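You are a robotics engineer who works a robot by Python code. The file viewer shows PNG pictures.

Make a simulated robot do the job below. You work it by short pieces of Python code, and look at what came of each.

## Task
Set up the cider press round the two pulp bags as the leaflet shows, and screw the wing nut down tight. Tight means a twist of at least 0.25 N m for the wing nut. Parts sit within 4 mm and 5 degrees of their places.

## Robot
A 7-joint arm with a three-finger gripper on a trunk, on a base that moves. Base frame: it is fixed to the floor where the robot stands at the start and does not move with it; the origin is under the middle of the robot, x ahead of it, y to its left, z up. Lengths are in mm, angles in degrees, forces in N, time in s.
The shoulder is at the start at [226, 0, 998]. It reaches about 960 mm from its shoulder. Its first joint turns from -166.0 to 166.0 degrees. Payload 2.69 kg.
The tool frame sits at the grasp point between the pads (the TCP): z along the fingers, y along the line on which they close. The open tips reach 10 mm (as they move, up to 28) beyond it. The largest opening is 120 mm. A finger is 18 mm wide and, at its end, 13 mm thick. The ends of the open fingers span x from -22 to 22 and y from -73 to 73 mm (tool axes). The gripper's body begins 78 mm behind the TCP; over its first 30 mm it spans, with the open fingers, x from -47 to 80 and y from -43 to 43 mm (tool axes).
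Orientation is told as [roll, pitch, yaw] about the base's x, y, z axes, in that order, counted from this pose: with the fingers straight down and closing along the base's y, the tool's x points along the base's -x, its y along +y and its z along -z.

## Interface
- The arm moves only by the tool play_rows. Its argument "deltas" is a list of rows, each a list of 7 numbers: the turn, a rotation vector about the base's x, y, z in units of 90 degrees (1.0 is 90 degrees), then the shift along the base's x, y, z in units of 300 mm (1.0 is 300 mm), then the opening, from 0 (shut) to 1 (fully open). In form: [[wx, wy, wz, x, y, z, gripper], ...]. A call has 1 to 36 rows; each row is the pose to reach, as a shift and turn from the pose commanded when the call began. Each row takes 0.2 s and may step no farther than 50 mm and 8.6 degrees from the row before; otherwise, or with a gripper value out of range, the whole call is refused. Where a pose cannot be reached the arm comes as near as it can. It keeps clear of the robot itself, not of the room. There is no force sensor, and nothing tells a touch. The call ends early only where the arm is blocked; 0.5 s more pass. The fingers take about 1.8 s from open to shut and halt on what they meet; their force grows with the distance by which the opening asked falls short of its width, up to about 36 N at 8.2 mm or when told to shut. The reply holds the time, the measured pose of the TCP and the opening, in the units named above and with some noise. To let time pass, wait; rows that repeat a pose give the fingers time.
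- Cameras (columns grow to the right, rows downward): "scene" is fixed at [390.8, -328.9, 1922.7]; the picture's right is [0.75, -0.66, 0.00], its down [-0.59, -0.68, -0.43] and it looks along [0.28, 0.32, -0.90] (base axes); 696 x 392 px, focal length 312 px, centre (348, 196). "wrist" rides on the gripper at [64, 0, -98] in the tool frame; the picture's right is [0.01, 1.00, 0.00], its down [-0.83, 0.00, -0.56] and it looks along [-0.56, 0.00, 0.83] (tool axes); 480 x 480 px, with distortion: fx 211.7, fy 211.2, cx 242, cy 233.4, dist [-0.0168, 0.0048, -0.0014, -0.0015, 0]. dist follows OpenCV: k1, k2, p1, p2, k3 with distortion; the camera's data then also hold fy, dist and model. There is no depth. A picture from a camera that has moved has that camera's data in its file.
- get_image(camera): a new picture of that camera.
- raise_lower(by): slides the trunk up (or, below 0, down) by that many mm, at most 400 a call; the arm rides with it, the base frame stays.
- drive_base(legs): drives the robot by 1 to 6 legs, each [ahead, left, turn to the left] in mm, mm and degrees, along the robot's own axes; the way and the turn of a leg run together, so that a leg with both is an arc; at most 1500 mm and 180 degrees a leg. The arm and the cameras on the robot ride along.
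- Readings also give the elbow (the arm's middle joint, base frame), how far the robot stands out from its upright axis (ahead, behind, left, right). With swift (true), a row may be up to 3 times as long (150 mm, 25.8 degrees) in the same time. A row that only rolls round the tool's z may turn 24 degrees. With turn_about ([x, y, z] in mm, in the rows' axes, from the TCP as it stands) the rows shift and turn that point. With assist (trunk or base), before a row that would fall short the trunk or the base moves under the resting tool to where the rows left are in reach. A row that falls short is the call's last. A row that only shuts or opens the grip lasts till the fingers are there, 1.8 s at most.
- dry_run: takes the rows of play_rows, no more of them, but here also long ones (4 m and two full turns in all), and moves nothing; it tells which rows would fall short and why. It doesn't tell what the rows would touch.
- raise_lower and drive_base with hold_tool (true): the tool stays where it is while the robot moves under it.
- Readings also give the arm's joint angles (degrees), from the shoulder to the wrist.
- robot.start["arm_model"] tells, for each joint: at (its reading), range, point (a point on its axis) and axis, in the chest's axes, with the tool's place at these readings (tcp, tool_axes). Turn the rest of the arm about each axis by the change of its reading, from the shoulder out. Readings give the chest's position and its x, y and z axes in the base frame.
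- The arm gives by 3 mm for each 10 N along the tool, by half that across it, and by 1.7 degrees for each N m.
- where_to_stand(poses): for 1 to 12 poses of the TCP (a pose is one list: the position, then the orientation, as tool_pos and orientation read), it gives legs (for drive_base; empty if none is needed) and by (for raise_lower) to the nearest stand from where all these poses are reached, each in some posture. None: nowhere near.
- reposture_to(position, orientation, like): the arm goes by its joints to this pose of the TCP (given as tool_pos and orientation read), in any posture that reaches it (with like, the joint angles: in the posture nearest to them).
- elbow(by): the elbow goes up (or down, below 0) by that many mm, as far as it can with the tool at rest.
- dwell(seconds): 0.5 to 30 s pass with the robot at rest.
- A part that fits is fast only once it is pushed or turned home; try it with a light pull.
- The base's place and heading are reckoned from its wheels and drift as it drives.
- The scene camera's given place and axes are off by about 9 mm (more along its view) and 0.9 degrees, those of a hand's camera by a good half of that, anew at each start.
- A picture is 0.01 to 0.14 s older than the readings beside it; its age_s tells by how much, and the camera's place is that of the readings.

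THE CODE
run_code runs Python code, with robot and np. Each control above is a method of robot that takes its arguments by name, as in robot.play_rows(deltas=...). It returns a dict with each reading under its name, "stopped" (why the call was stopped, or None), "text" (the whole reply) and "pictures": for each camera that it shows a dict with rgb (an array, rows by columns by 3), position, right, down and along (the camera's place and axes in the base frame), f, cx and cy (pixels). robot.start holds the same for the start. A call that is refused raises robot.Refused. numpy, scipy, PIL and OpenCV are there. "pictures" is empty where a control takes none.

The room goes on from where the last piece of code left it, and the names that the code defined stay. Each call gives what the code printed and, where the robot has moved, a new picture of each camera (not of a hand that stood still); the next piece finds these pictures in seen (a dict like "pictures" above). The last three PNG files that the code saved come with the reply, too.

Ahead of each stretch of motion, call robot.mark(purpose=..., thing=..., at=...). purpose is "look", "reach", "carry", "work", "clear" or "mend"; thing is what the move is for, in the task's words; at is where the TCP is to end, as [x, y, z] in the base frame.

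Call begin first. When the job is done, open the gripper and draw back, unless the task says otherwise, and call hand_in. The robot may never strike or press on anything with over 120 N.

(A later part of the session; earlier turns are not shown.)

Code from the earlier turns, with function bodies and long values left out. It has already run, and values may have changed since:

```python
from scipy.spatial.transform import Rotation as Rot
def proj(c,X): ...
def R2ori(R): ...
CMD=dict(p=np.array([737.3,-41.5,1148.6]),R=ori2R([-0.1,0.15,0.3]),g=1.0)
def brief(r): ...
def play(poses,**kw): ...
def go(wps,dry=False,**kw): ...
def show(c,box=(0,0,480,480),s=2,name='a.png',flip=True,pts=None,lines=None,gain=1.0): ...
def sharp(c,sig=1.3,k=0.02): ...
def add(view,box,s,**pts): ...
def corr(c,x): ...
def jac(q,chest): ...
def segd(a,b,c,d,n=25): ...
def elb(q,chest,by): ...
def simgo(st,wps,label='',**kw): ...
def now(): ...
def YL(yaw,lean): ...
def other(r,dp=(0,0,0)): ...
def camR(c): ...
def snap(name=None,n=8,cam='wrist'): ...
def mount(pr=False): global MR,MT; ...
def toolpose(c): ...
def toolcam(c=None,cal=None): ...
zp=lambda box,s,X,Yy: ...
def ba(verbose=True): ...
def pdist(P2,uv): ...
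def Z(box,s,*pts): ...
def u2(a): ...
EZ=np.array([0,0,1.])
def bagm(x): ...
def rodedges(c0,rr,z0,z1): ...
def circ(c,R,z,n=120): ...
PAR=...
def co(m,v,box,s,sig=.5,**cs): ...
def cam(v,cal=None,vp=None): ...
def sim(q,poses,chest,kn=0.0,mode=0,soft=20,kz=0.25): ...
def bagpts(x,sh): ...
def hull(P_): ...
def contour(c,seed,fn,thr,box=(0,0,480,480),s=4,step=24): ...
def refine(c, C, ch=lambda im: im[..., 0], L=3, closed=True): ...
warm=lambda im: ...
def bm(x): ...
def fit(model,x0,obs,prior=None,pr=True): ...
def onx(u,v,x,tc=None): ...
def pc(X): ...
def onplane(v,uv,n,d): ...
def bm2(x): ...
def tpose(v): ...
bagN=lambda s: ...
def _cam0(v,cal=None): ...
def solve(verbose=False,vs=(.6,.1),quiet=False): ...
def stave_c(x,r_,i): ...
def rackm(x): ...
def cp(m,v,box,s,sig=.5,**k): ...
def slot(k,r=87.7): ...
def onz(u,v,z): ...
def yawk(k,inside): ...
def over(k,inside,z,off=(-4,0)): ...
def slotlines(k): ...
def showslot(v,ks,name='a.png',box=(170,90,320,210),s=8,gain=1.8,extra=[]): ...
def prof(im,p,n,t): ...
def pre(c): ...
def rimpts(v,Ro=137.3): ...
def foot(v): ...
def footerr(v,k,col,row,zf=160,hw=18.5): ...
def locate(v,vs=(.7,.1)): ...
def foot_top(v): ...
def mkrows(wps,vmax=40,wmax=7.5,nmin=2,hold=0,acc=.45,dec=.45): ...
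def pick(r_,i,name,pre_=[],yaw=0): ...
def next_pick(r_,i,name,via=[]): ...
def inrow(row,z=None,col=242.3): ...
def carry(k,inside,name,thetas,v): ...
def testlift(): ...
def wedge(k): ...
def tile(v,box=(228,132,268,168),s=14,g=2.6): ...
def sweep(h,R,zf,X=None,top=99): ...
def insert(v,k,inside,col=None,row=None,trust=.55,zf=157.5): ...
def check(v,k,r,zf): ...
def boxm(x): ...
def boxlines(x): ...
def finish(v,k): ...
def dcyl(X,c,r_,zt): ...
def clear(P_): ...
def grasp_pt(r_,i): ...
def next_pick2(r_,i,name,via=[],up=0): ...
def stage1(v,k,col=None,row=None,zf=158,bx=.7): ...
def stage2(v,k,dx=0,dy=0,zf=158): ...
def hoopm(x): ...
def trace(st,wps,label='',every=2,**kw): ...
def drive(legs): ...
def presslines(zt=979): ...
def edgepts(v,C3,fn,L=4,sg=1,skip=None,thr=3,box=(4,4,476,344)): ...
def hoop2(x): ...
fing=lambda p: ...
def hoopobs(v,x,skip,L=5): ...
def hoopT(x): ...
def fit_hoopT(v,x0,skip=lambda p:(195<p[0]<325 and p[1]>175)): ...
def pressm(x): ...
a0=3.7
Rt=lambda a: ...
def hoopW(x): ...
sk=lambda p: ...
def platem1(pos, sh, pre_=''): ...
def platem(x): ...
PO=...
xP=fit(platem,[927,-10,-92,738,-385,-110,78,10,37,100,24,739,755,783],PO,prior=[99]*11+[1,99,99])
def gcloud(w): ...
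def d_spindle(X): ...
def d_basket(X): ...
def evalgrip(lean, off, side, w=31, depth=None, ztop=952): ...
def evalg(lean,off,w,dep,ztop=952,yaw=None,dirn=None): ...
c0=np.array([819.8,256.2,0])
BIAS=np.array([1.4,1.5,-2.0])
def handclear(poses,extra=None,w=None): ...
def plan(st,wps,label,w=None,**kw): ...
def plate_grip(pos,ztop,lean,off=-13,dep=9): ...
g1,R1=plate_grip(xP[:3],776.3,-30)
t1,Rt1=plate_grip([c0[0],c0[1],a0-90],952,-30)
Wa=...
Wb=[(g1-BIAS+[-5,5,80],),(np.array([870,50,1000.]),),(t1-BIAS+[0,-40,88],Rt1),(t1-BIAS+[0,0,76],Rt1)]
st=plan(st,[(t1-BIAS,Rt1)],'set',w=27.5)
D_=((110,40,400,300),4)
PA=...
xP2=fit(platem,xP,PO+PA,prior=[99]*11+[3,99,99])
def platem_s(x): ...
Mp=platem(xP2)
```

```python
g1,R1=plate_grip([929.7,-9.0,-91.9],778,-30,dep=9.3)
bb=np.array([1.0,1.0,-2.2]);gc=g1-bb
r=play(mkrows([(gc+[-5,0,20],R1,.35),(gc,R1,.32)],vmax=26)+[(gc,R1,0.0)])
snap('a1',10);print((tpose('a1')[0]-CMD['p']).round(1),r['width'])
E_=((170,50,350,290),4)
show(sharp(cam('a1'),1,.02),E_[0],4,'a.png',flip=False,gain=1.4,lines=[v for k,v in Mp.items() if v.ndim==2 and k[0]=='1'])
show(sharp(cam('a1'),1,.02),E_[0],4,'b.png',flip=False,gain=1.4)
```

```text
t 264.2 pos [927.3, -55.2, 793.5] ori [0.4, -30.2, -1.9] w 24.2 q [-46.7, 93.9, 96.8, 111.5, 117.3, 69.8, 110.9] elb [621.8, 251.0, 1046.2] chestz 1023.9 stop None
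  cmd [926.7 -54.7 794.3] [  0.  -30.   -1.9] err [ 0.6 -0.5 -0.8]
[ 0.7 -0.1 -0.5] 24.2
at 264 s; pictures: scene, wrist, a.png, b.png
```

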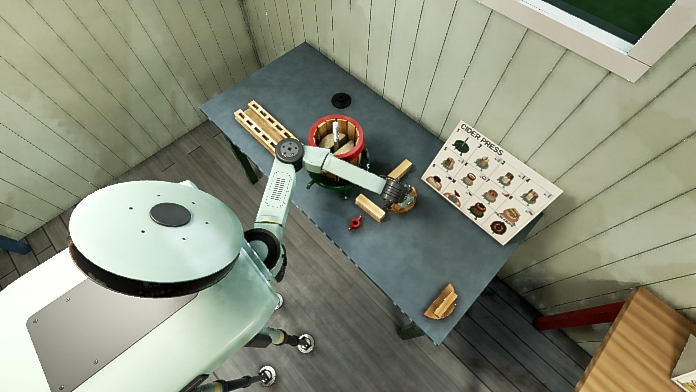

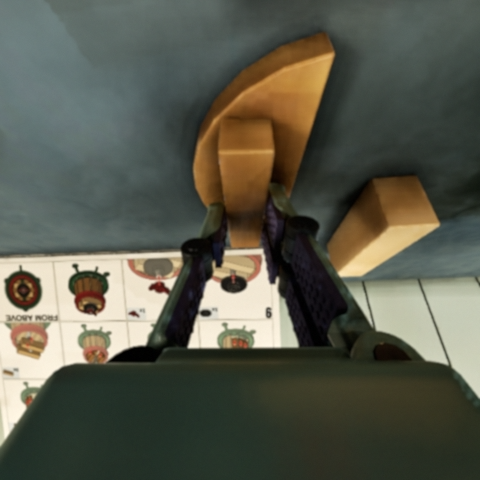

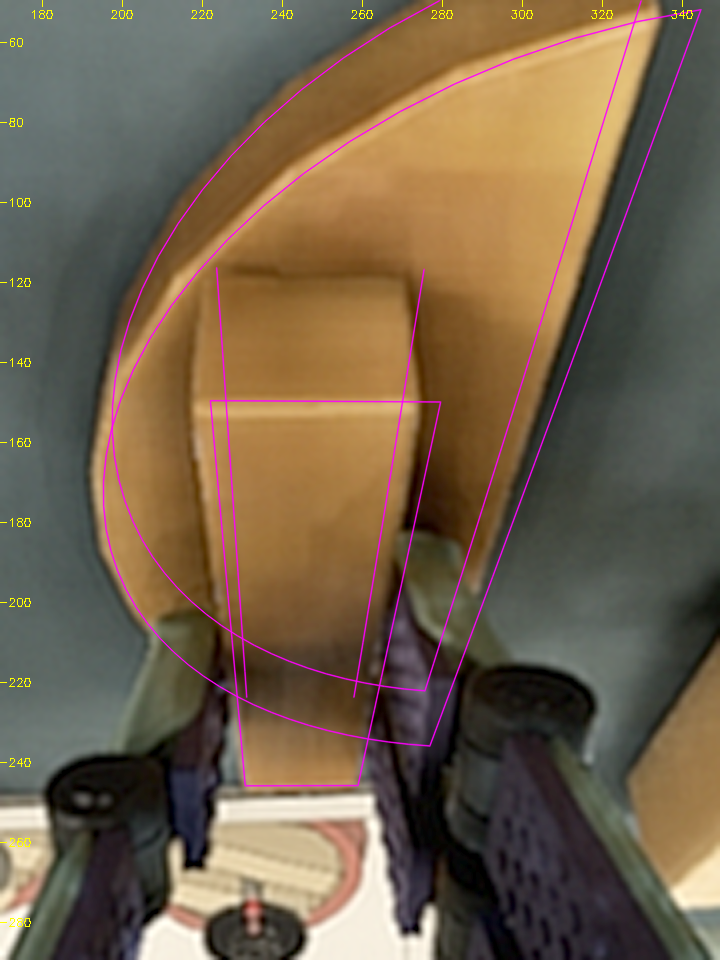

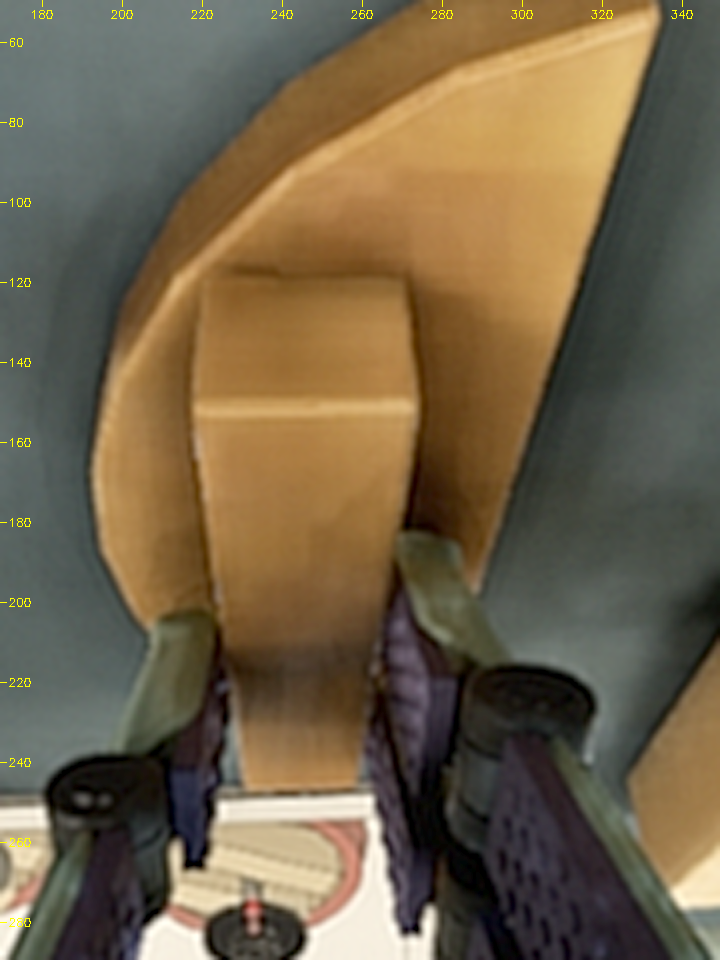

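```python
robot.mark(purpose='carry',thing='half plate',at=t1.round().tolist())
r=go([(gc+[0,0,20],)],vmax=10)
snap('a2',10);print((tpose('a2')[0]-CMD['p']).round(1),r['width'])
E_=((180,20,350,260),4)
show(sharp(cam('a2'),1,.02),E_[0],4,'a.png',flip=False,gain=1.3)
```

```text
t 265.4 pos [928.4, -55.7, 812.5] ori [0.3, -30.1, -1.9] w 24.2 q [-47.0, 95.4, 95.0, 111.6, 114.8, 70.6, 111.8] elb [618.4, 252.6, 1054.9] chestz 1023.8 stop None
  cmd [926.7 -54.7 814.3] [  0.  -30.   -1.9] err [ 1.7 -1.  -1.8]
[ 0.6  0.4 -2.1] 24.2
at 265 s; pictures: scene, wrist, a.png
```

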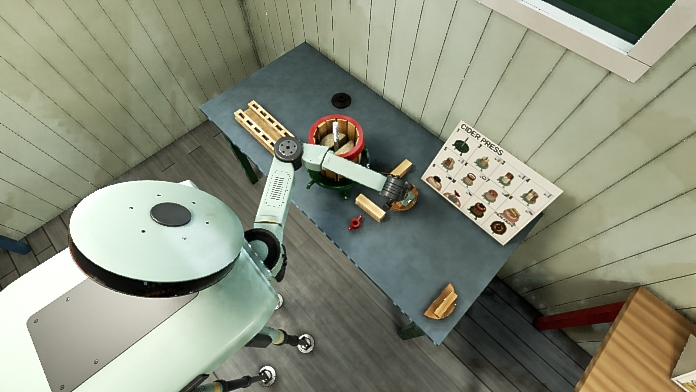

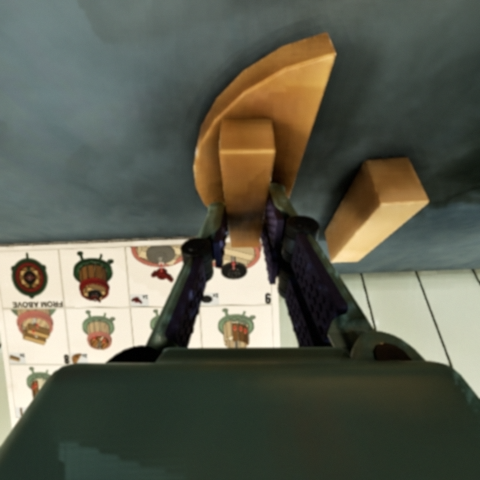

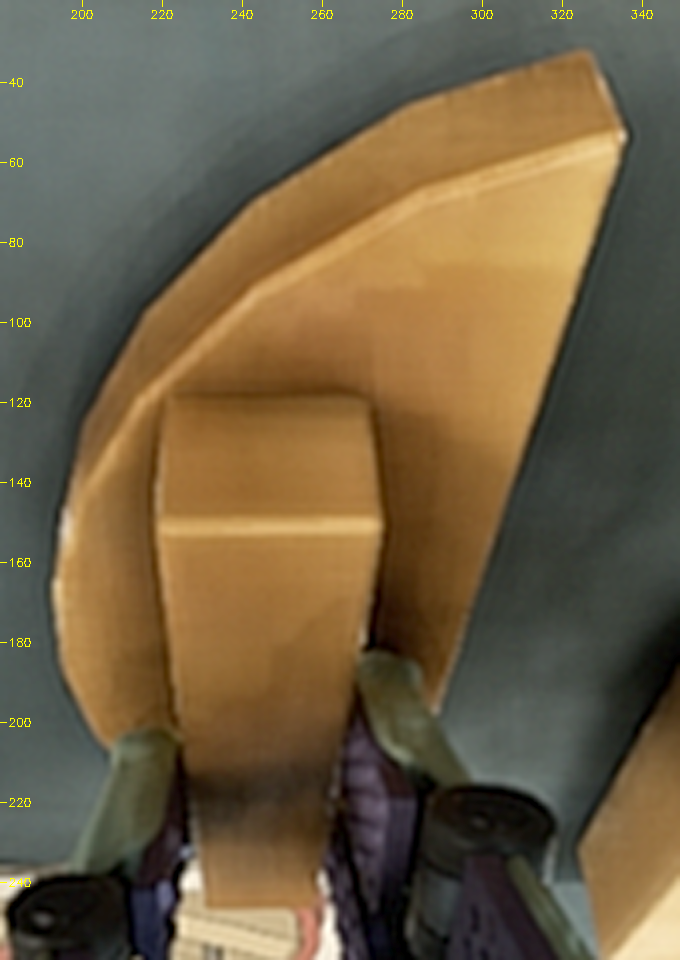

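```python
def plate6(x,sh):
    # x: centre of the circle (x,y), z of the bottom, direction, tilt about x, y ; sh: R,d,e,L,W,t,h
    M=platem1([0,0,x[3]],[*sh[:5],0,sh[5],sh[6]]);Rt_=Rot.from_rotvec(np.radians([x[4],x[5],0])).as_matrix()
    return {k:v@Rt_.T+x[:3] for k,v in M.items()}
PB=[('a2','Pt-',zp(*E_,628,133)),('a2','Pb-',zp(*E_,590,49)),('a2','ft',Z(*E_,(575,290),(515,470),(455,660))),('a2','rti-',zp(*E_,385,522)),('a2','rto-',zp(*E_,158,524)),('a2','rti+',zp(*E_,316,907)),('a2','rto+',zp(*E_,205,908)),('a2','rbi-',zp(*E_,370,396)),('a2','rbo-',zp(*E_,168,396)),
('a2','at',Z(*E_,(420,188),(250,290),(140,402),(75,500),(52,600),(62,675))),('a2','ab',Z(*E_,(410,103),(250,202),(142,315)))]
def mm(x):
    A=plate6(np.r_[x[:4],0,0],x[10:]);B=plate6(np.r_[x[4:6],x[2]+18.7,x[7:10]],x[10:])
    return {**{'1'+k:v for k,v in A.items()},**B}
xx=fit(mm,[929,-9,741,-92,929,-10,0,-90,0,0,77,11.5,44,102,24,16,21.5+16],PA+PB,prior=[99]*6+[1]+[99]*10)
SH=xx[10:].copy()
for sc,zz0 in((1,None),):
    x6=fit(lambda x:plate6(x,SH),np.r_[xx[4:6],xx[2]+18.7,xx[7:10]],PB)
show(sharp(cam('a2'),1,.02),E_[0],4,'a.png',flip=False,gain=1.3,lines=[v for v in plate6(x6,SH).values() if v.ndim==2])
p,R=tpose('a2');print(p.round(1),R2ori(R).round(2))
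```

```text
fit [932.73  -8.57 737.47 -91.81 932.49 -10.2   -0.   -91.42  -0.71  -0.31  78.73  11.46  44.32 103.99  24.27  16.76  38.07] sd [1.2 0.5 1.4 0.2 1.2 0.5 1.  0.2 0.4 0.2 0.8 0.4 0.6 1.1 0.3 0.4 0.6] rms 0.41 max 1.4
fit [932.49 -10.2  756.17 -91.42  -0.71  -0.31] sd [0.2 0.2 0.3 0.1 0.3 0.2] rms 0.46 max 1.2
[927.3 -54.2 812.2] [  0.31 -30.05  -1.82]
at 265 s; pictures: a.png
```

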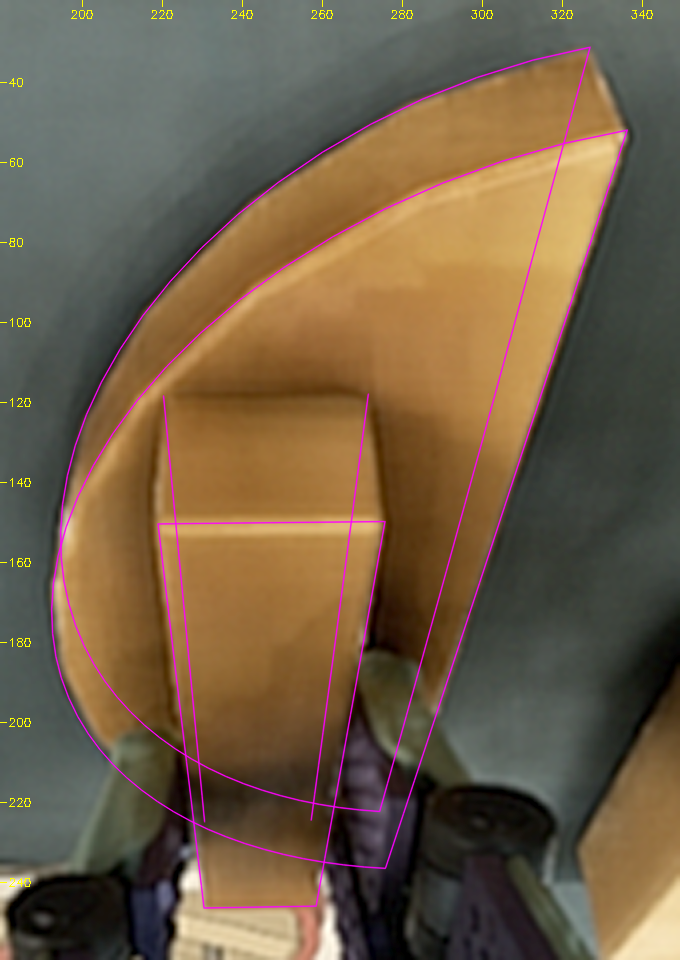

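```python
def inhand(v,x6):
    p,R=tpose(v);Rw=Rot.from_rotvec(np.radians([x6[4],x6[5],0])).as_matrix()@Rot.from_euler('z',x6[3],degrees=True).as_matrix()
    return R.T@(x6[:3]-p),R.T@Rw
def toolfor(ih,pos,ang):
    R=Rot.from_euler('z',ang,degrees=True).as_matrix()@ih[1].T;return np.array(pos)-R@ih[0],R
IH=inhand('a2',x6)
t1,Rt1=toolfor(IH,c0+914*EZ,a0-90);print(t1.round(1),R2ori(Rt1).round(2))
hv=t1-BIAS+[0,-5,79]
Wb=[(gc+[-5,5,85],),(np.array([868,55,1025.]),),(hv+[2,-40,10],Rt1),(hv,Rt1)]
plan(now(),Wb,'carry',w=24,vmax=30,acc=.25,dec=.3)
ps=mkrows(Wb,vmax=30,acc=.25,dec=.3);Pl=np.vstack([plate6([0,0,0,0,0,0],SH)[k] for k in('ab','fb','at')])
print([(round(d_basket(X).min()),round(d_spindle(X).min())) for X in [p_+BIAS+(IH[0]+Pl@IH[1].T)@R_.T for p_,R_,_ in ps]])
r=play(ps);print(r['width'])
snap('a3',10)
show(sharp(cam('a3'),1,.02),(100,0,480,350),3,'a.png',flip=False,gain=1.3,lines=list(hoopW([c0[0]+.5,c0[1],980,0,0]).values())+[circ(c0,7.5,1054),circ(c0,9.8,960),circ(c0,9.8,1000)])
```

```text
[818.9 211.2 969.5] [  1.12 -29.72   2.89]
carry 18 rows q [-86. 102.  62. 113.  85.  87. 145.] elb [ 409.  355. 1116.] minclear 55 minelbz 1059 short 0.0 margin [78. 17. 53. 32. 50. 28. 27.]
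    hand: spindle, basket, lowest z [ 14.6  35.6 783.6]
[(170, 267), (169, 266), (168, 265), (164, 261), (157, 254), (145, 242), (130, 227), (113, 210), (94, 191), (75, 172), (53, 150), (31, 128), (13, 105), (18, 79), (21, 52), (19, 28), (14, 14), (11, 8)]
t 269.4 pos [818.5, 207.0, 1048.4] ori [1.2, -29.8, 3.1] w 24.2 q [-84.9, 101.7, 61.8, 112.9, 85.6, 86.8, 145.1] elb [409.0, 356.8, 1113.8] chestz 1024.7 stop None
  cmd [ 817.5  204.7 1050.5] [  1.1 -29.7   2.9] err [ 1.   2.3 -2.1]
24.2
at 269 s; pictures: scene, wrist, a.png
```

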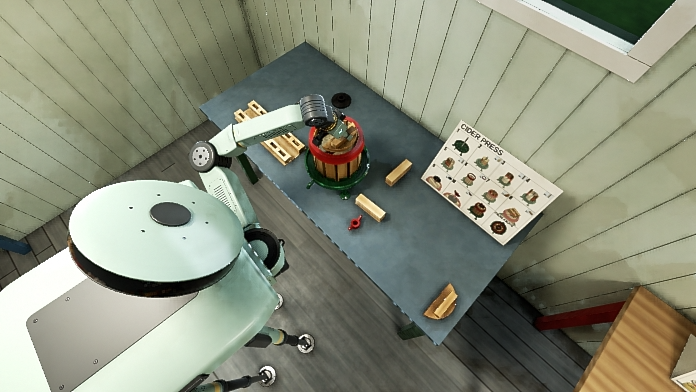

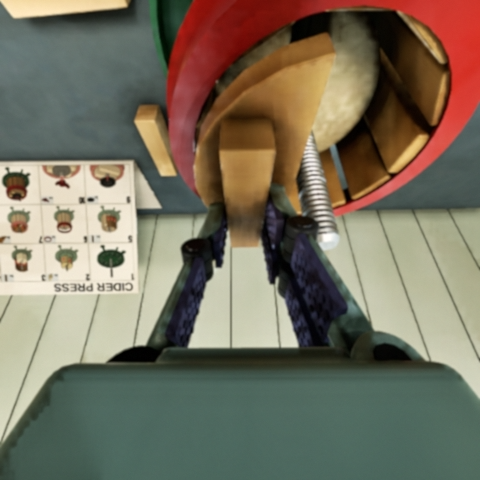

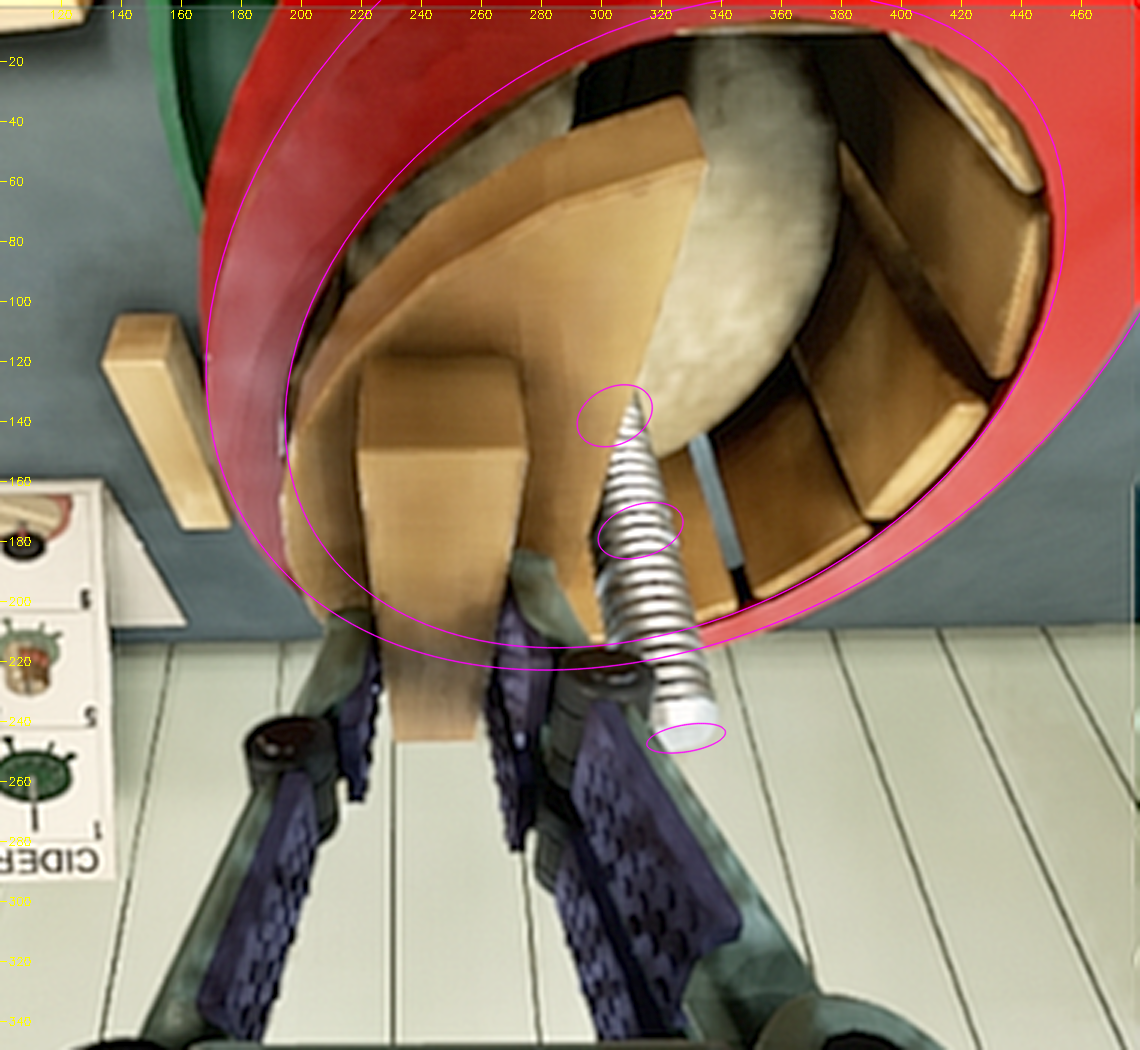

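```python
F_=((100,0,480,350),3)
show(sharp(cam('a3'),1,.02),(285,120,355,260),8,'b.png',flip=False,gain=1.0)
def hoopS(x):
    c=np.array([x[0],x[1],0]);M=dict(o=circ(c,x[3],x[2]),i=circ(c,x[4],x[2]),top=c+x[5]*EZ)
    def sil(sg):
        def f(cm):
            d=c-cm['position'];d[2]=0;D=np.linalg.norm(d);d/=D;n=np.array([-d[1],d[0],0]);s=9.7/D
            return np.array([c+9.7*(sg*n*np.sqrt(1-s*s)-d*s)+z*EZ for z in np.linspace(900,1052,30)])
        return f
    M['s+']=sil(1);M['s-']=sil(-1);return M
xs=np.array([c0[0]+2,c0[1],980,101.7,84.85,1054]);sk=lambda p:(185<p[0]<345 and p[1]>128)
for L in(7,4,2.5):
    Mh=hoopS(xs);fn=lambda V:(V[:,0]-1.5*V[:,1])
    O=[('a3',n,edgepts('a3',Mh[n],fn,L,0,sk,6)) for n in 'oi']
    xs=fit(hoopS,xs,O+[('a3','top',(328.0,245.6))],prior=[99,99,2,1,1,2])
Mh=hoopS(xs)
show(sharp(cam('a3'),1,.02),F_[0],3,'a.png',flip=False,gain=1.3,lines=[Mh['o'],Mh['i'],Mh['s+'](cam('a3')),Mh['s-'](cam('a3'))],pts=np.array([Mh['top']]))
p,R=tpose('a3');print('plate centre',(p+R@IH[0]).round(1),'dir',Rot.from_matrix(R@IH[1]).as_euler('xyz',degrees=True).round(2))
```

```text
fit [ 821.38  255.8   979.98  102.38   83.76 1053.27] sd [0.9 0.5 1.  0.8 0.7 0.5] rms 0.86 max 3.8
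fit [ 821.54  255.86  979.93  102.3    83.82 1053.18] sd [0.8 0.4 0.8 0.7 0.6 0.5] rms 0.84 max 3.2
fit [ 821.6   255.99  979.81  102.23   83.83 1053.15] sd [0.8 0.4 0.8 0.7 0.6 0.5] rms 0.71 max 2.3
plate centre [819.7 251.2 993.1] dir [  0.05   0.07 -86.16]
at 269 s; pictures: b.png, a.png
```

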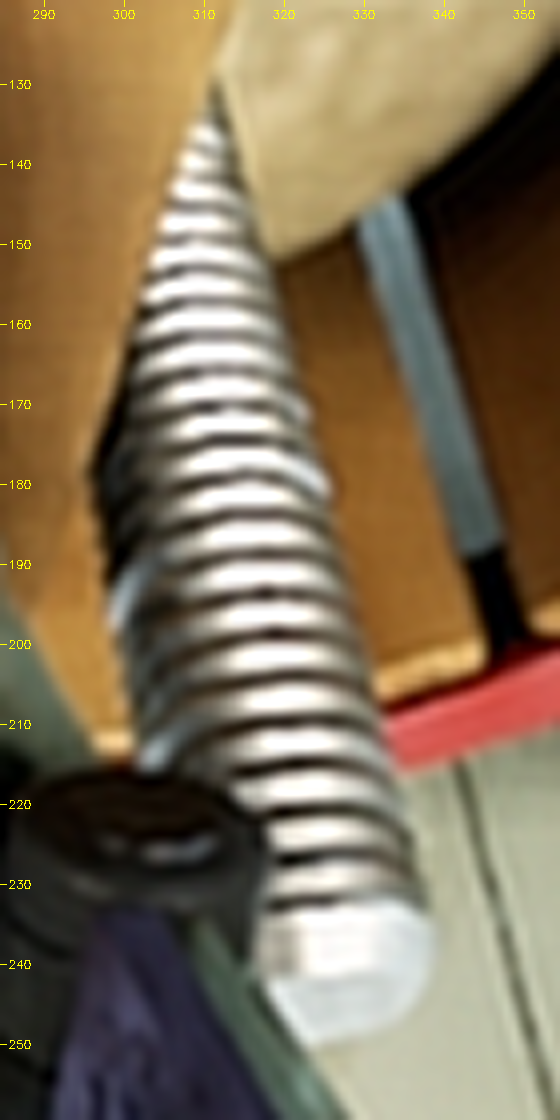

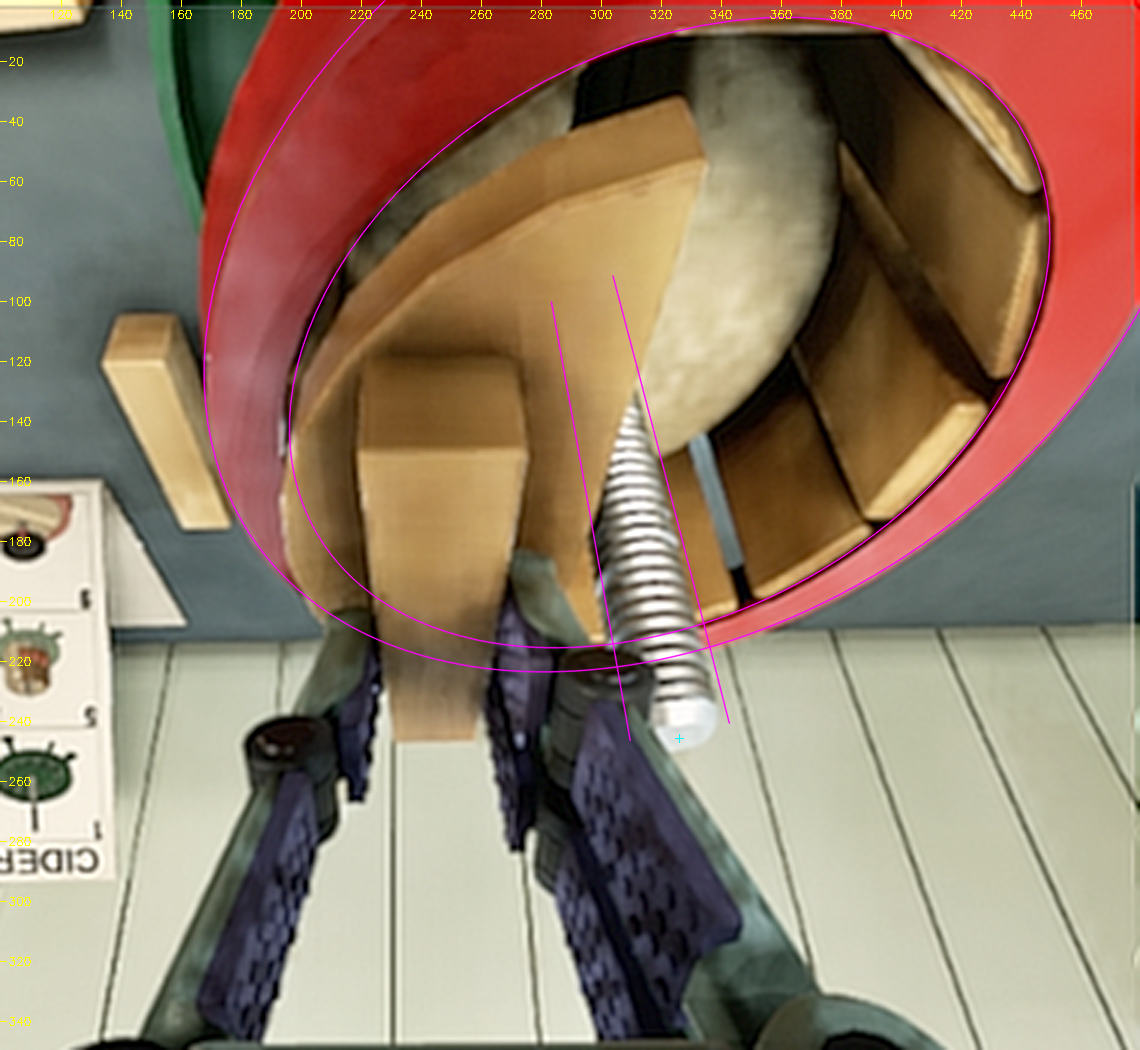

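```python
G_=((285,120,355,260),8)
SO=[('a3','s-',Z(*G_,(92,490),(112,610),(132,730))),('a3','s+',Z(*G_,(237,160),(296,400),(335,540),(385,720),(428,900))),('a3','top',zp(*G_,340,1008))]
for dxp in(0,2):
    y_=fit(hoopS,xs+[dxp,0,0,0,0,0],SO,prior=[.05,99,1,1,1,3])
y_=fit(hoopS,xs,SO+O,prior=[99,99,2,1,1,2])
c=cam('a3');Mh=hoopS(y_)
for o in SO[:2]: print(pdist(proj(c,Mh[o[1]](c)),o[2]).round(1))
for o in O: print(pdist(proj(c,Mh[o[1]]),o[2]).round(1))
```

```text
fit [ 821.6   254.43  979.81  102.23   83.83 1053.1 ] sd [0.  0.1 1.  1.  1.  0.3] rms 0.86 max 3.3
fit [ 823.6   255.5   979.81  102.23   83.83 1052.23] sd [0.  0.2 1.  1.  1.  0.4] rms 0.85 max 3.3
fit [ 822.26  256.05  979.45  102.56   84.35 1052.8 ] sd [0.8 0.4 0.9 0.7 0.6 0.5] rms 0.83 max 2.3
[1.6 1.8 1.9]
[1.9 2.3 1.9 1.5 1.8]
[ 0.4  0.8  2.2  1.   0.8  0.8  0.8  1.1  1.   1.3  0.7  1.   0.6  0.5  0.4  0.4  0.2  0.4  0.2 -0.  -0.  -0.1 -0.5 -0.4  1.1 -0.2 -0.5 -1.3 -1.3  1.4 -1.7  0.8  0.  -0.6 -0.4 -0.2 -0.6 -0.5  0. ]
[-1.2 -1.6 -0.4 -0.4 -0.4 -0.5 -0.5 -0.6 -0.6 -0.7 -0.6 -1.2 -0.4 -0.5 -0.4 -0.3 -0.4 -0.3 -0.2 -0.4 -0.3 -0.5 -0.4 -0.2 -0.4 -0.1 -0.2  0.2  0.5  0.2  0.4  0.7  0.2  0.4  0.2  1.3  0.5  1.3 -0.
  0.2  0.6  0.4  0.6 -0.7 -1.2 -0.3 -0.8 -0.6 -0.1 -1.7 -0.9 -1.  -0.5  0.3 -0.1  0.8  0.5  0.6  0.5  0.2  1.   0.8  0.5  0.1 -0.5 -0.6 -0.7 -0.8  0.3]
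at 269 s; pictures: none, as the robot has not moved
```

```python
h=CMD['p']+[2.8,3.7,0]
r=go([(h+[0,0,-3],),(h+[0,0,-12],),(h+[0,0,-24],)],vmax=8)
snap('a4',10)
p,R=tpose('a4');print('plate centre',(p+R@IH[0]).round(1),'dir',Rot.from_matrix(R@IH[1]).as_euler('xyz',degrees=True).round(2))
def platelines(v,ih):
    p,R=tpose(v);return [p+(ih[0]+L_@ih[1].T)@R.T for L_ in plate6([0,0,0,0,0,0],SH).values() if L_.ndim==2]
Mh=hoopS([822.2,254.8,979.5,102.5,84.3,1053]);c=cam('a4')
show(sharp(c,1,.02),F_[0],3,'a.png',flip=False,gain=1.3,lines=platelines('a4',IH)+[Mh['s+'](c),Mh['s-'](c),hoopS(y_)['i']])
```

```text
t 270.9 pos [822.0, 209.5, 1023.7] ori [1.2, -29.8, 2.9] w 24.2 q [-85.3, 99.8, 64.3, 114.5, 88.0, 85.0, 144.8] elb [408.7, 361.0, 1102.6] chestz 1024.7 stop None
  cmd [ 820.3  208.4 1026.5] [  1.1 -29.7   2.9] err [ 1.7  1.1 -2.8]
plate centre [822.4 254.9 969. ] dir [  0.02   0.11 -86.17]
at 271 s; pictures: scene, wrist, a.png
```

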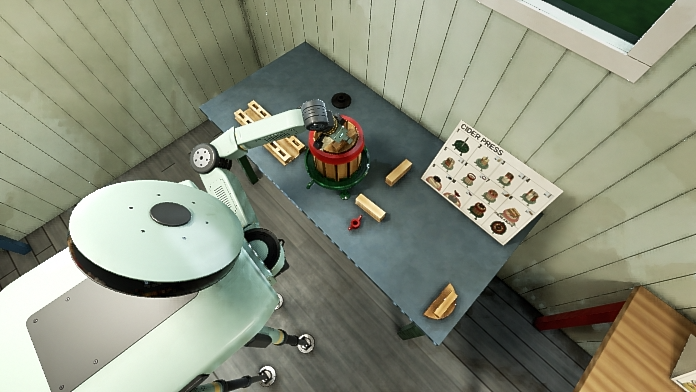

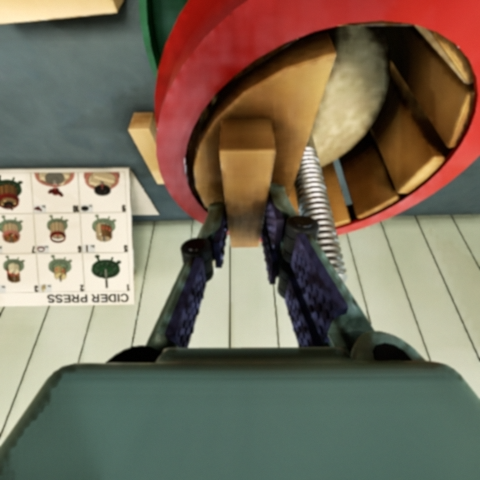

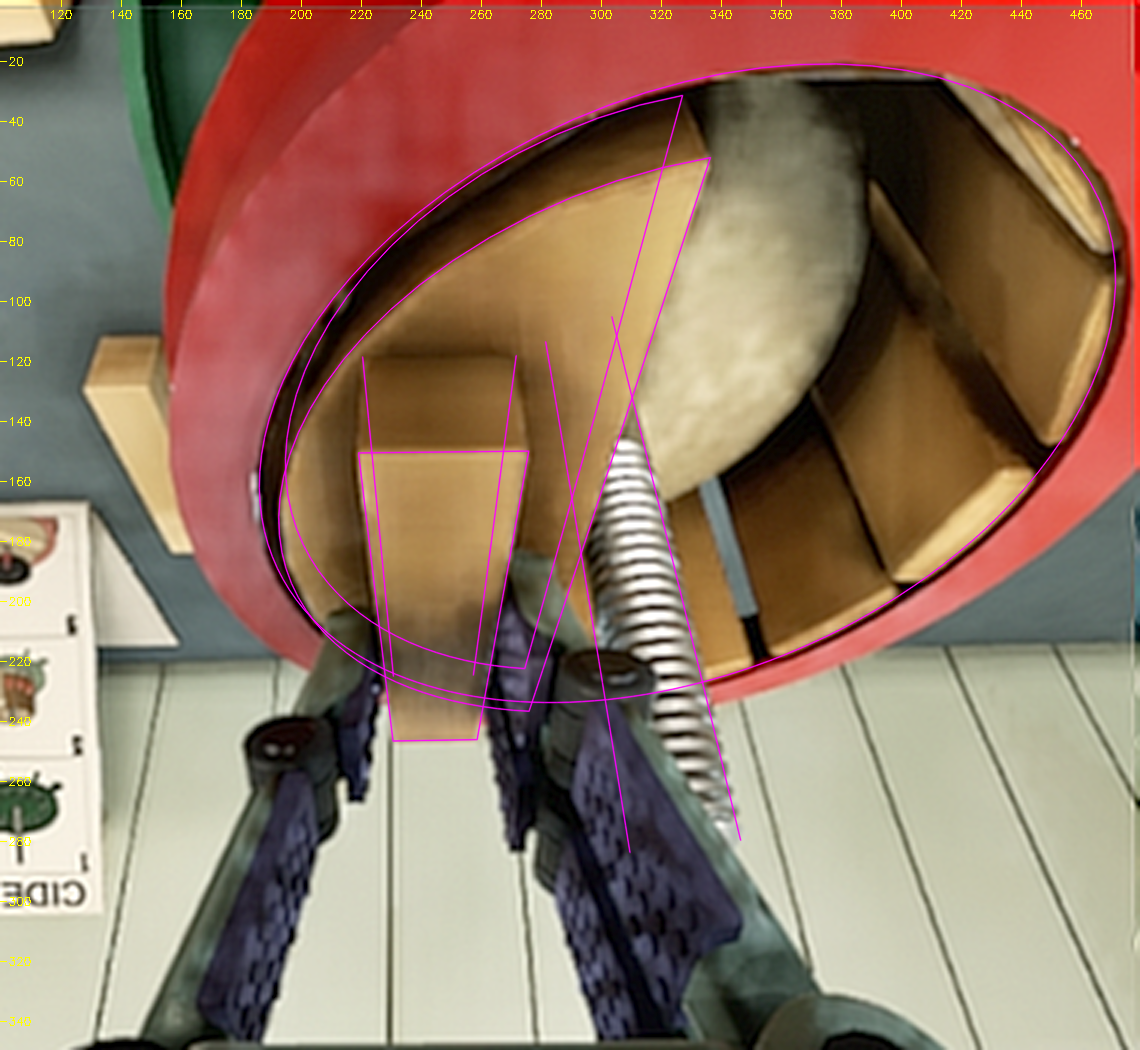

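```python
h=CMD['p'].copy()
r=go([(h+[0,0,-45],),(h+[0,0,-55.5],)],vmax=14,dec=.3)
snap('a5',10)
p,R=tpose('a5');print('plate centre',(p+R@IH[0]).round(1),'dir',Rot.from_matrix(R@IH[1]).as_euler('xyz',degrees=True).round(2))
c=cam('a5');G,T=gcloud(27.5);X=p+G@R.T;print(dcyl(X,np.array([822.2,254.8,0]),9.8,1054).min(),d_basket(X-[2.3,0,-1]).min())
show(sharp(c,1,.02),F_[0],3,'a.png',flip=False,gain=1.3,lines=platelines('a5',IH)+[Mh['s+'](c),Mh['s-'](c),hoopS(y_)['i']])
```

```text
t 272.6 pos [823.2, 209.9, 972.6] ori [0.9, -30.0, 3.4] w 24.1 q [-86.5, 95.9, 69.5, 118.5, 93.4, 81.2, 143.1] elb [403.9, 366.3, 1075.7] chestz 1025.6 stop None
  cmd [820.3 208.4 971. ] [  1.1 -29.7   2.9] err [2.9 1.5 1.6]
plate centre [822.5 253.7 916.6] dir [  0.36  -0.24 -86.12]
4.191482258624857 3.338437326073688
at 273 s; pictures: scene, wrist, a.png
```

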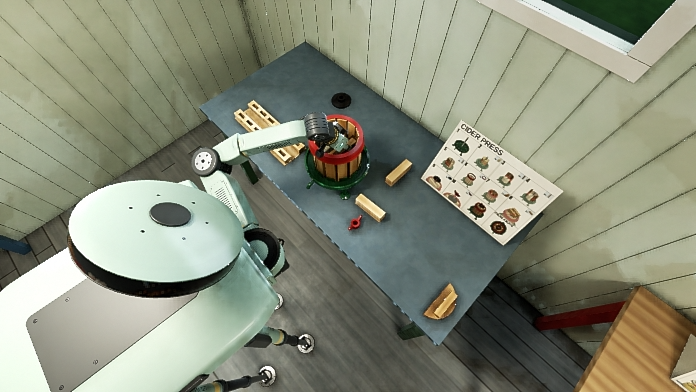

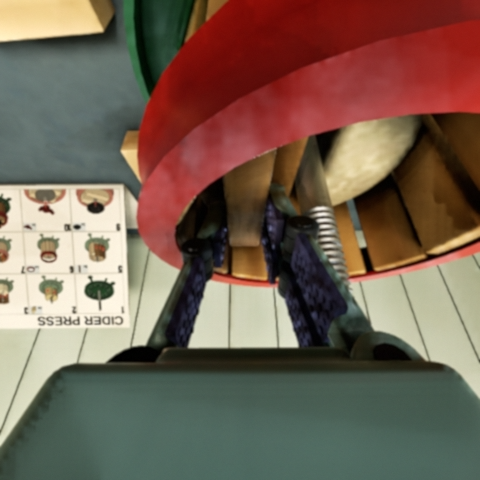

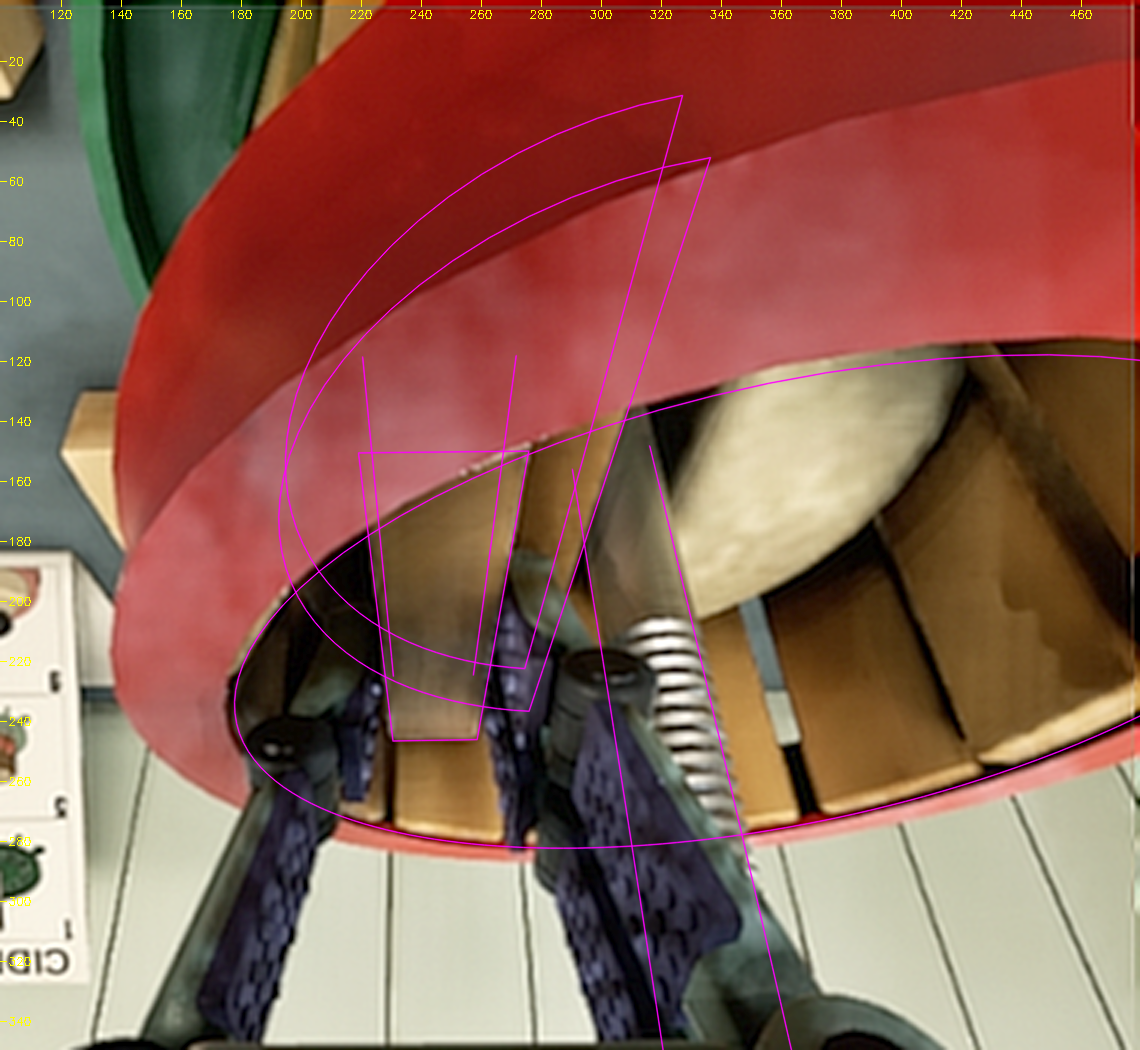

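```python
p0=CMD['p'].copy();Rc=CMD['R']
robot.mark(purpose='clear',thing='half plate',at=(p0+[0,0,75]).round().tolist())
play([(p0+[0,0,3],Rc,.235)])
r=go([(p0+[0,0,35],Rc,.235),(p0+[0,-6,72],Rc,.24)],vmax=24,acc=.35)
snap('a6',10);c=cam('a6')
xa=np.r_[822.4,254.4,916,a0-90,0,0]
show(sharp(c,1,.02),F_[0],3,'a.png',flip=False,gain=1.5,lines=[v for v in plate6(xa,SH).values() if v.ndim==2]+[Mh['s+'](c),Mh['s-'](c),hoopS(y_)['i']])
```

```text
t 273.3 pos [822.4, 208.7, 971.3] ori [1.3, -29.8, 3.1] w 28.2 q [-86.6, 96.0, 69.7, 118.8, 93.4, 81.4, 143.0] elb [400.4, 365.4, 1073.6] chestz 1025.3 stop None
  cmd [820.3 208.4 974. ] [  1.1 -29.7   2.9] err [ 2.1  0.3 -2.7]
t 275.3 pos [820.6, 205.8, 1040.0] ori [1.3, -29.8, 3.1] w 28.2 q [-84.7, 101.5, 63.0, 113.4, 86.4, 85.8, 144.5] elb [413.9, 356.9, 1114.9] chestz 1025.3 stop None
  cmd [ 820.3  202.4 1043. ] [  1.1 -29.7   2.9] err [ 0.3  3.4 -3. ]
at 275 s; pictures: scene, wrist, a.png
```

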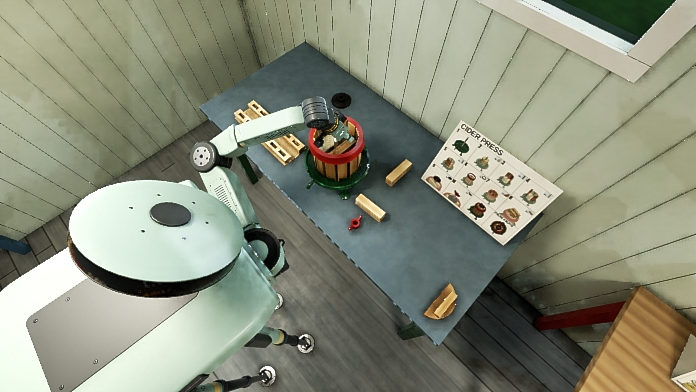

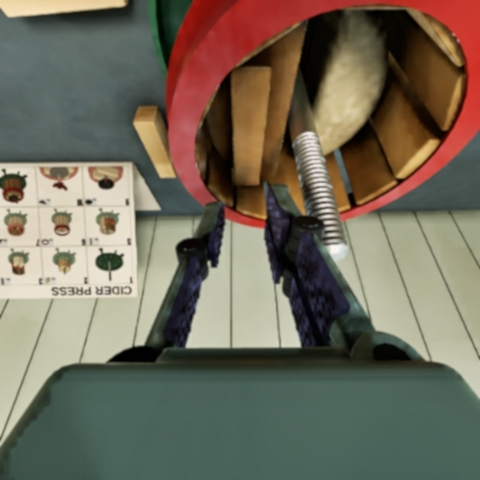

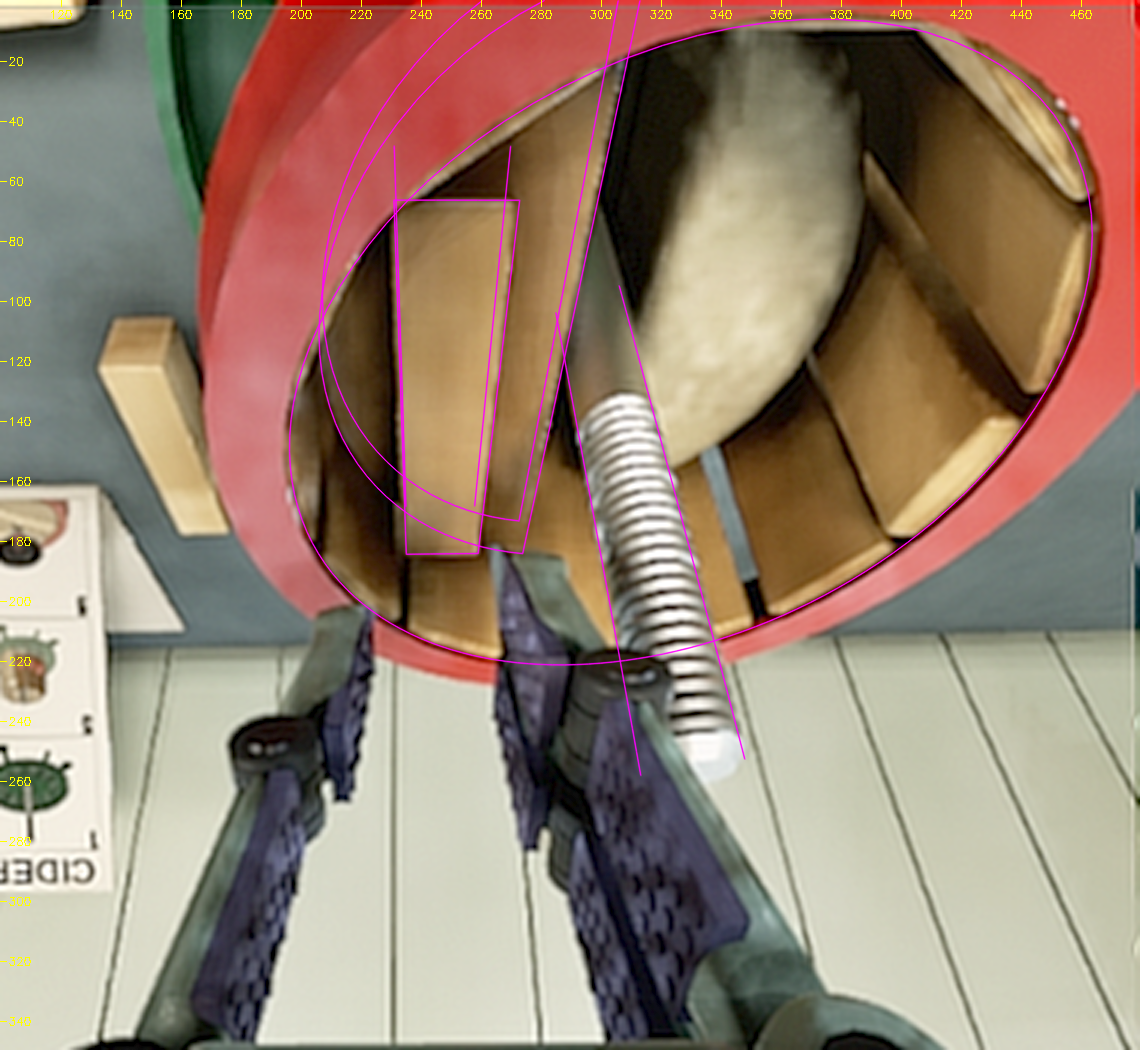

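```python
g2,R2=plate_grip([740,-387.5,-85.2],776,30);t2,Rt2=plate_grip([c0[0],c0[1],a0+90],954,30)
print(g2,t2,R2ori(Rt2))
Wa=[(np.array([812,110,1030.]),YL(4,-22),.26),(np.array([775,-200,945.]),YL(4.5,8),.33),(g2-BIAS+[20,8,62],R2,.4)]
st=plan(now(),Wa,'to plate')
st=plan(st,[(g2-BIAS,R2,.36)],'down')
hv=t2-BIAS+[0,6,80]
Wb=[(g2-BIAS+[3,8,75],),(np.array([720,-200,960.]),YL(55,24)),(np.array([690,60,1045.]),YL(115,22)),(np.array([690,260,1058.]),YL(160,26)),(hv+[-45,32,7],YL(180,30)),(hv,Rt2)]
st2=trace(st,Wb,'carry',vmax=30,wmax=6.5,acc=.25,every=3)
st2=plan(st,Wb,'carry',w=24,vmax=30,wmax=6.5,acc=.25)
IH2=(R2.T@(np.array([740,-387.5,738])-g2),R2.T@Rot.from_euler('z',-85.2,degrees=True).as_matrix())
sv=dict(CMD);CMD.update(p=st['p'],R=st['R']);ps=mkrows(Wb,vmax=30,wmax=6.5,acc=.25,dec=.3);CMD.update(sv)
print([(round(d_basket(X).min()),round(d_spindle(X).min())) for X in [p_+BIAS+(IH2[0]+Pl@IH2[1].T)@R_.T for p_,R_,_ in ps]])
st=plan(st2,[(t2-BIAS,Rt2)],'set',w=27.5)
```

```text
[ 744.23864603 -432.00139189  790.3826859 ] [816.41644801 300.77456198 968.3826859 ] [   0.    30.  -176.3]
to plate 19 rows q [ 14.  95.  94.  51.  55. 100. 108.] elb [ 691. -107. 1054.] minclear 111 minelbz 1054 short 0.0 margin [80. 11. 53. 32. 79. 15. 29.]
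    hand: spindle, basket, lowest z [ 25.6  14.5 817.2]
down 4 rows q [ 13.  90.  96.  55.  58.  94. 107.] elb [ 694. -104. 1024.] minclear 91 minelbz 1024 short 0.0 margin [151.  30.  51.  50. 106.  16.  64.]
    hand: spindle, basket, lowest z [614.3 517.1 755.1]
carry 37 rows
  [ 743. -433.  798.] [ 0. 30.  5.] [ 13.  91.  96.  55.  57.  95. 107.] elb [ 694. -103. 1027.] clr 96 short 0.0
  [ 746. -427.  859.] [ 0. 30.  5.] [ 12.  95.  93.  56.  55.  99. 105.] elb [ 694.  -98. 1057.] clr 157 short 0.0
  [ 741. -377.  907.] [ 1. 28. 22.] [ -3. 101.  90.  76.  51.  90.  85.] elb [ 706.   -5. 1094.] clr 151 short 0.0
  [ 731. -294.  933.] [ 1. 26. 38.] [-21. 106.  87.  95.  49.  83.  69.] elb [ 686.  104. 1125.] clr 111 short 0.0
  [ 721. -211.  956.] [ 0. 24. 53.] [-39. 110.  82. 109.  48.  77.  58.] elb [ 634.  196. 1154.] clr 131 short 0.0
  [ 710. -130.  988.] [ 0. 23. 71.] [-58. 114.  75. 118.  45.  75.  47.] elb [ 554.  268. 1180.] clr 190 short 0.0
  [ 698.  -49. 1019.] [ 0. 23. 90.] [-75. 115.  67. 123.  43.  76.  37.] elb [ 465.  314. 1188.] clr 190 short 0.0
  [ 691.   34. 1041.] [  0.  22. 109.] [-90. 114.  61. 123.  43.  79.  29.] elb [ 380.  333. 1188.] clr 186 short 0.0
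  [ 690.  119. 1051.] [ -0.  23. 128.] [-103.  113.   61.  122.   45.   79.   24.] elb [ 311.  334. 1184.] clr 180 short 0.0
  [ 690.  205. 1057.] [ -0.  25. 146.] [-111.  113.   63.  118.   49.   77.   18.] elb [ 262.  325. 1183.] clr 181 short 0.0
  [ 698.  283. 1058.] [ -0.  27. 165.] [-115.  114.   66.  113.   53.   73.   10.] elb [ 242.  316. 1187.] clr 186 short 0.0
  [ 764.  337. 1057.] [ -0.  30. 179.] [-106.  116.   73.  103.   62.   69.   -2.] elb [ 293.  327. 1191.] clr 156 short 0.0
  [ 815.  305. 1050.] [   0.   30. -176.] [-97. 116.  75. 103.  69.  69. -15.] elb [ 343.  333. 1190.] clr 111 short 0.0
carry 37 rows q [-97. 116.  75. 103.  69.  69. -15.] elb [ 343.  333. 1190.] minclear 96 minelbz 1027 short 0.0 margin [49.  8. 51. 24. 95. 16. 65.]
    hand: spindle, basket, lowest z [ 15.9  38.8 761.8]
[(542, 639), (541, 638), (539, 637), (535, 633), (520, 618), (494, 592), (462, 559), (428, 526), (396, 493), (364, 461), (333, 430), (303, 400), (275, 372), (249, 346), (226, 323), (205, 302), (186, 283), (168, 265), (150, 247), (132, 229), (114, 211), (96, 193), (78, 174), (59, 154), (41, 135), (25, 116), (17, 98), (15, 82), (16, 69), (17, 57), (20, 36), (20, 17), (21, 30), (21, 38), (18, 25), (15, 13), (14, 9)]
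set 4 rows q [-98. 111.  82. 110.  77.  62. -20.] elb [ 340.  347. 1160.] minclear 50 minelbz 1160 short 0.0 margin [ 66.   9.  65.  37.  87.  47. 152.]
    hand: spindle, basket, lowest z [  2.7   4.  933.7]
at 275 s; pictures: none, as the robot has not moved
```

```python
robot.mark(purpose='reach',thing='half plate',at=g2.round().tolist())
Wa=[(np.array([812,110,1036.]),YL(4,-22),.26),(np.array([775,-200,945.]),YL(4.5,8),.33),(g2-BIAS+[20,8,62],R2,.4)]
r=go(Wa)
snap('b0',10);print((tpose('b0')[0]-CMD['p']).round(1))
D2=((180,40,340,260),5)
xb=np.r_[740,-387.5,738,-85.2,0,0]
show(sharp(cam('b0'),1,.02),D2[0],5,'a.png',flip=False,gain=1.4,lines=[v for v in plate6(xb,SH).values() if v.ndim==2])
show(sharp(cam('b0'),1,.02),D2[0],5,'b.png',flip=False,gain=1.4)
```

```text
t 279.6 pos [764.2, -423.8, 853.0] ori [0.4, 29.9, 5.1] w 47.1 q [14.2, 94.1, 92.5, 50.5, 57.1, 101.4, 108.1] elb [690.4, -110.6, 1046.0] chestz 1025.2 stop None
  cmd [ 762.8 -425.5  854.4] [ 0.  30.   4.8] err [ 1.4  1.7 -1.4]
[ 0.8  4.2 -2.9]
at 280 s; pictures: scene, wrist, a.png, b.png
```

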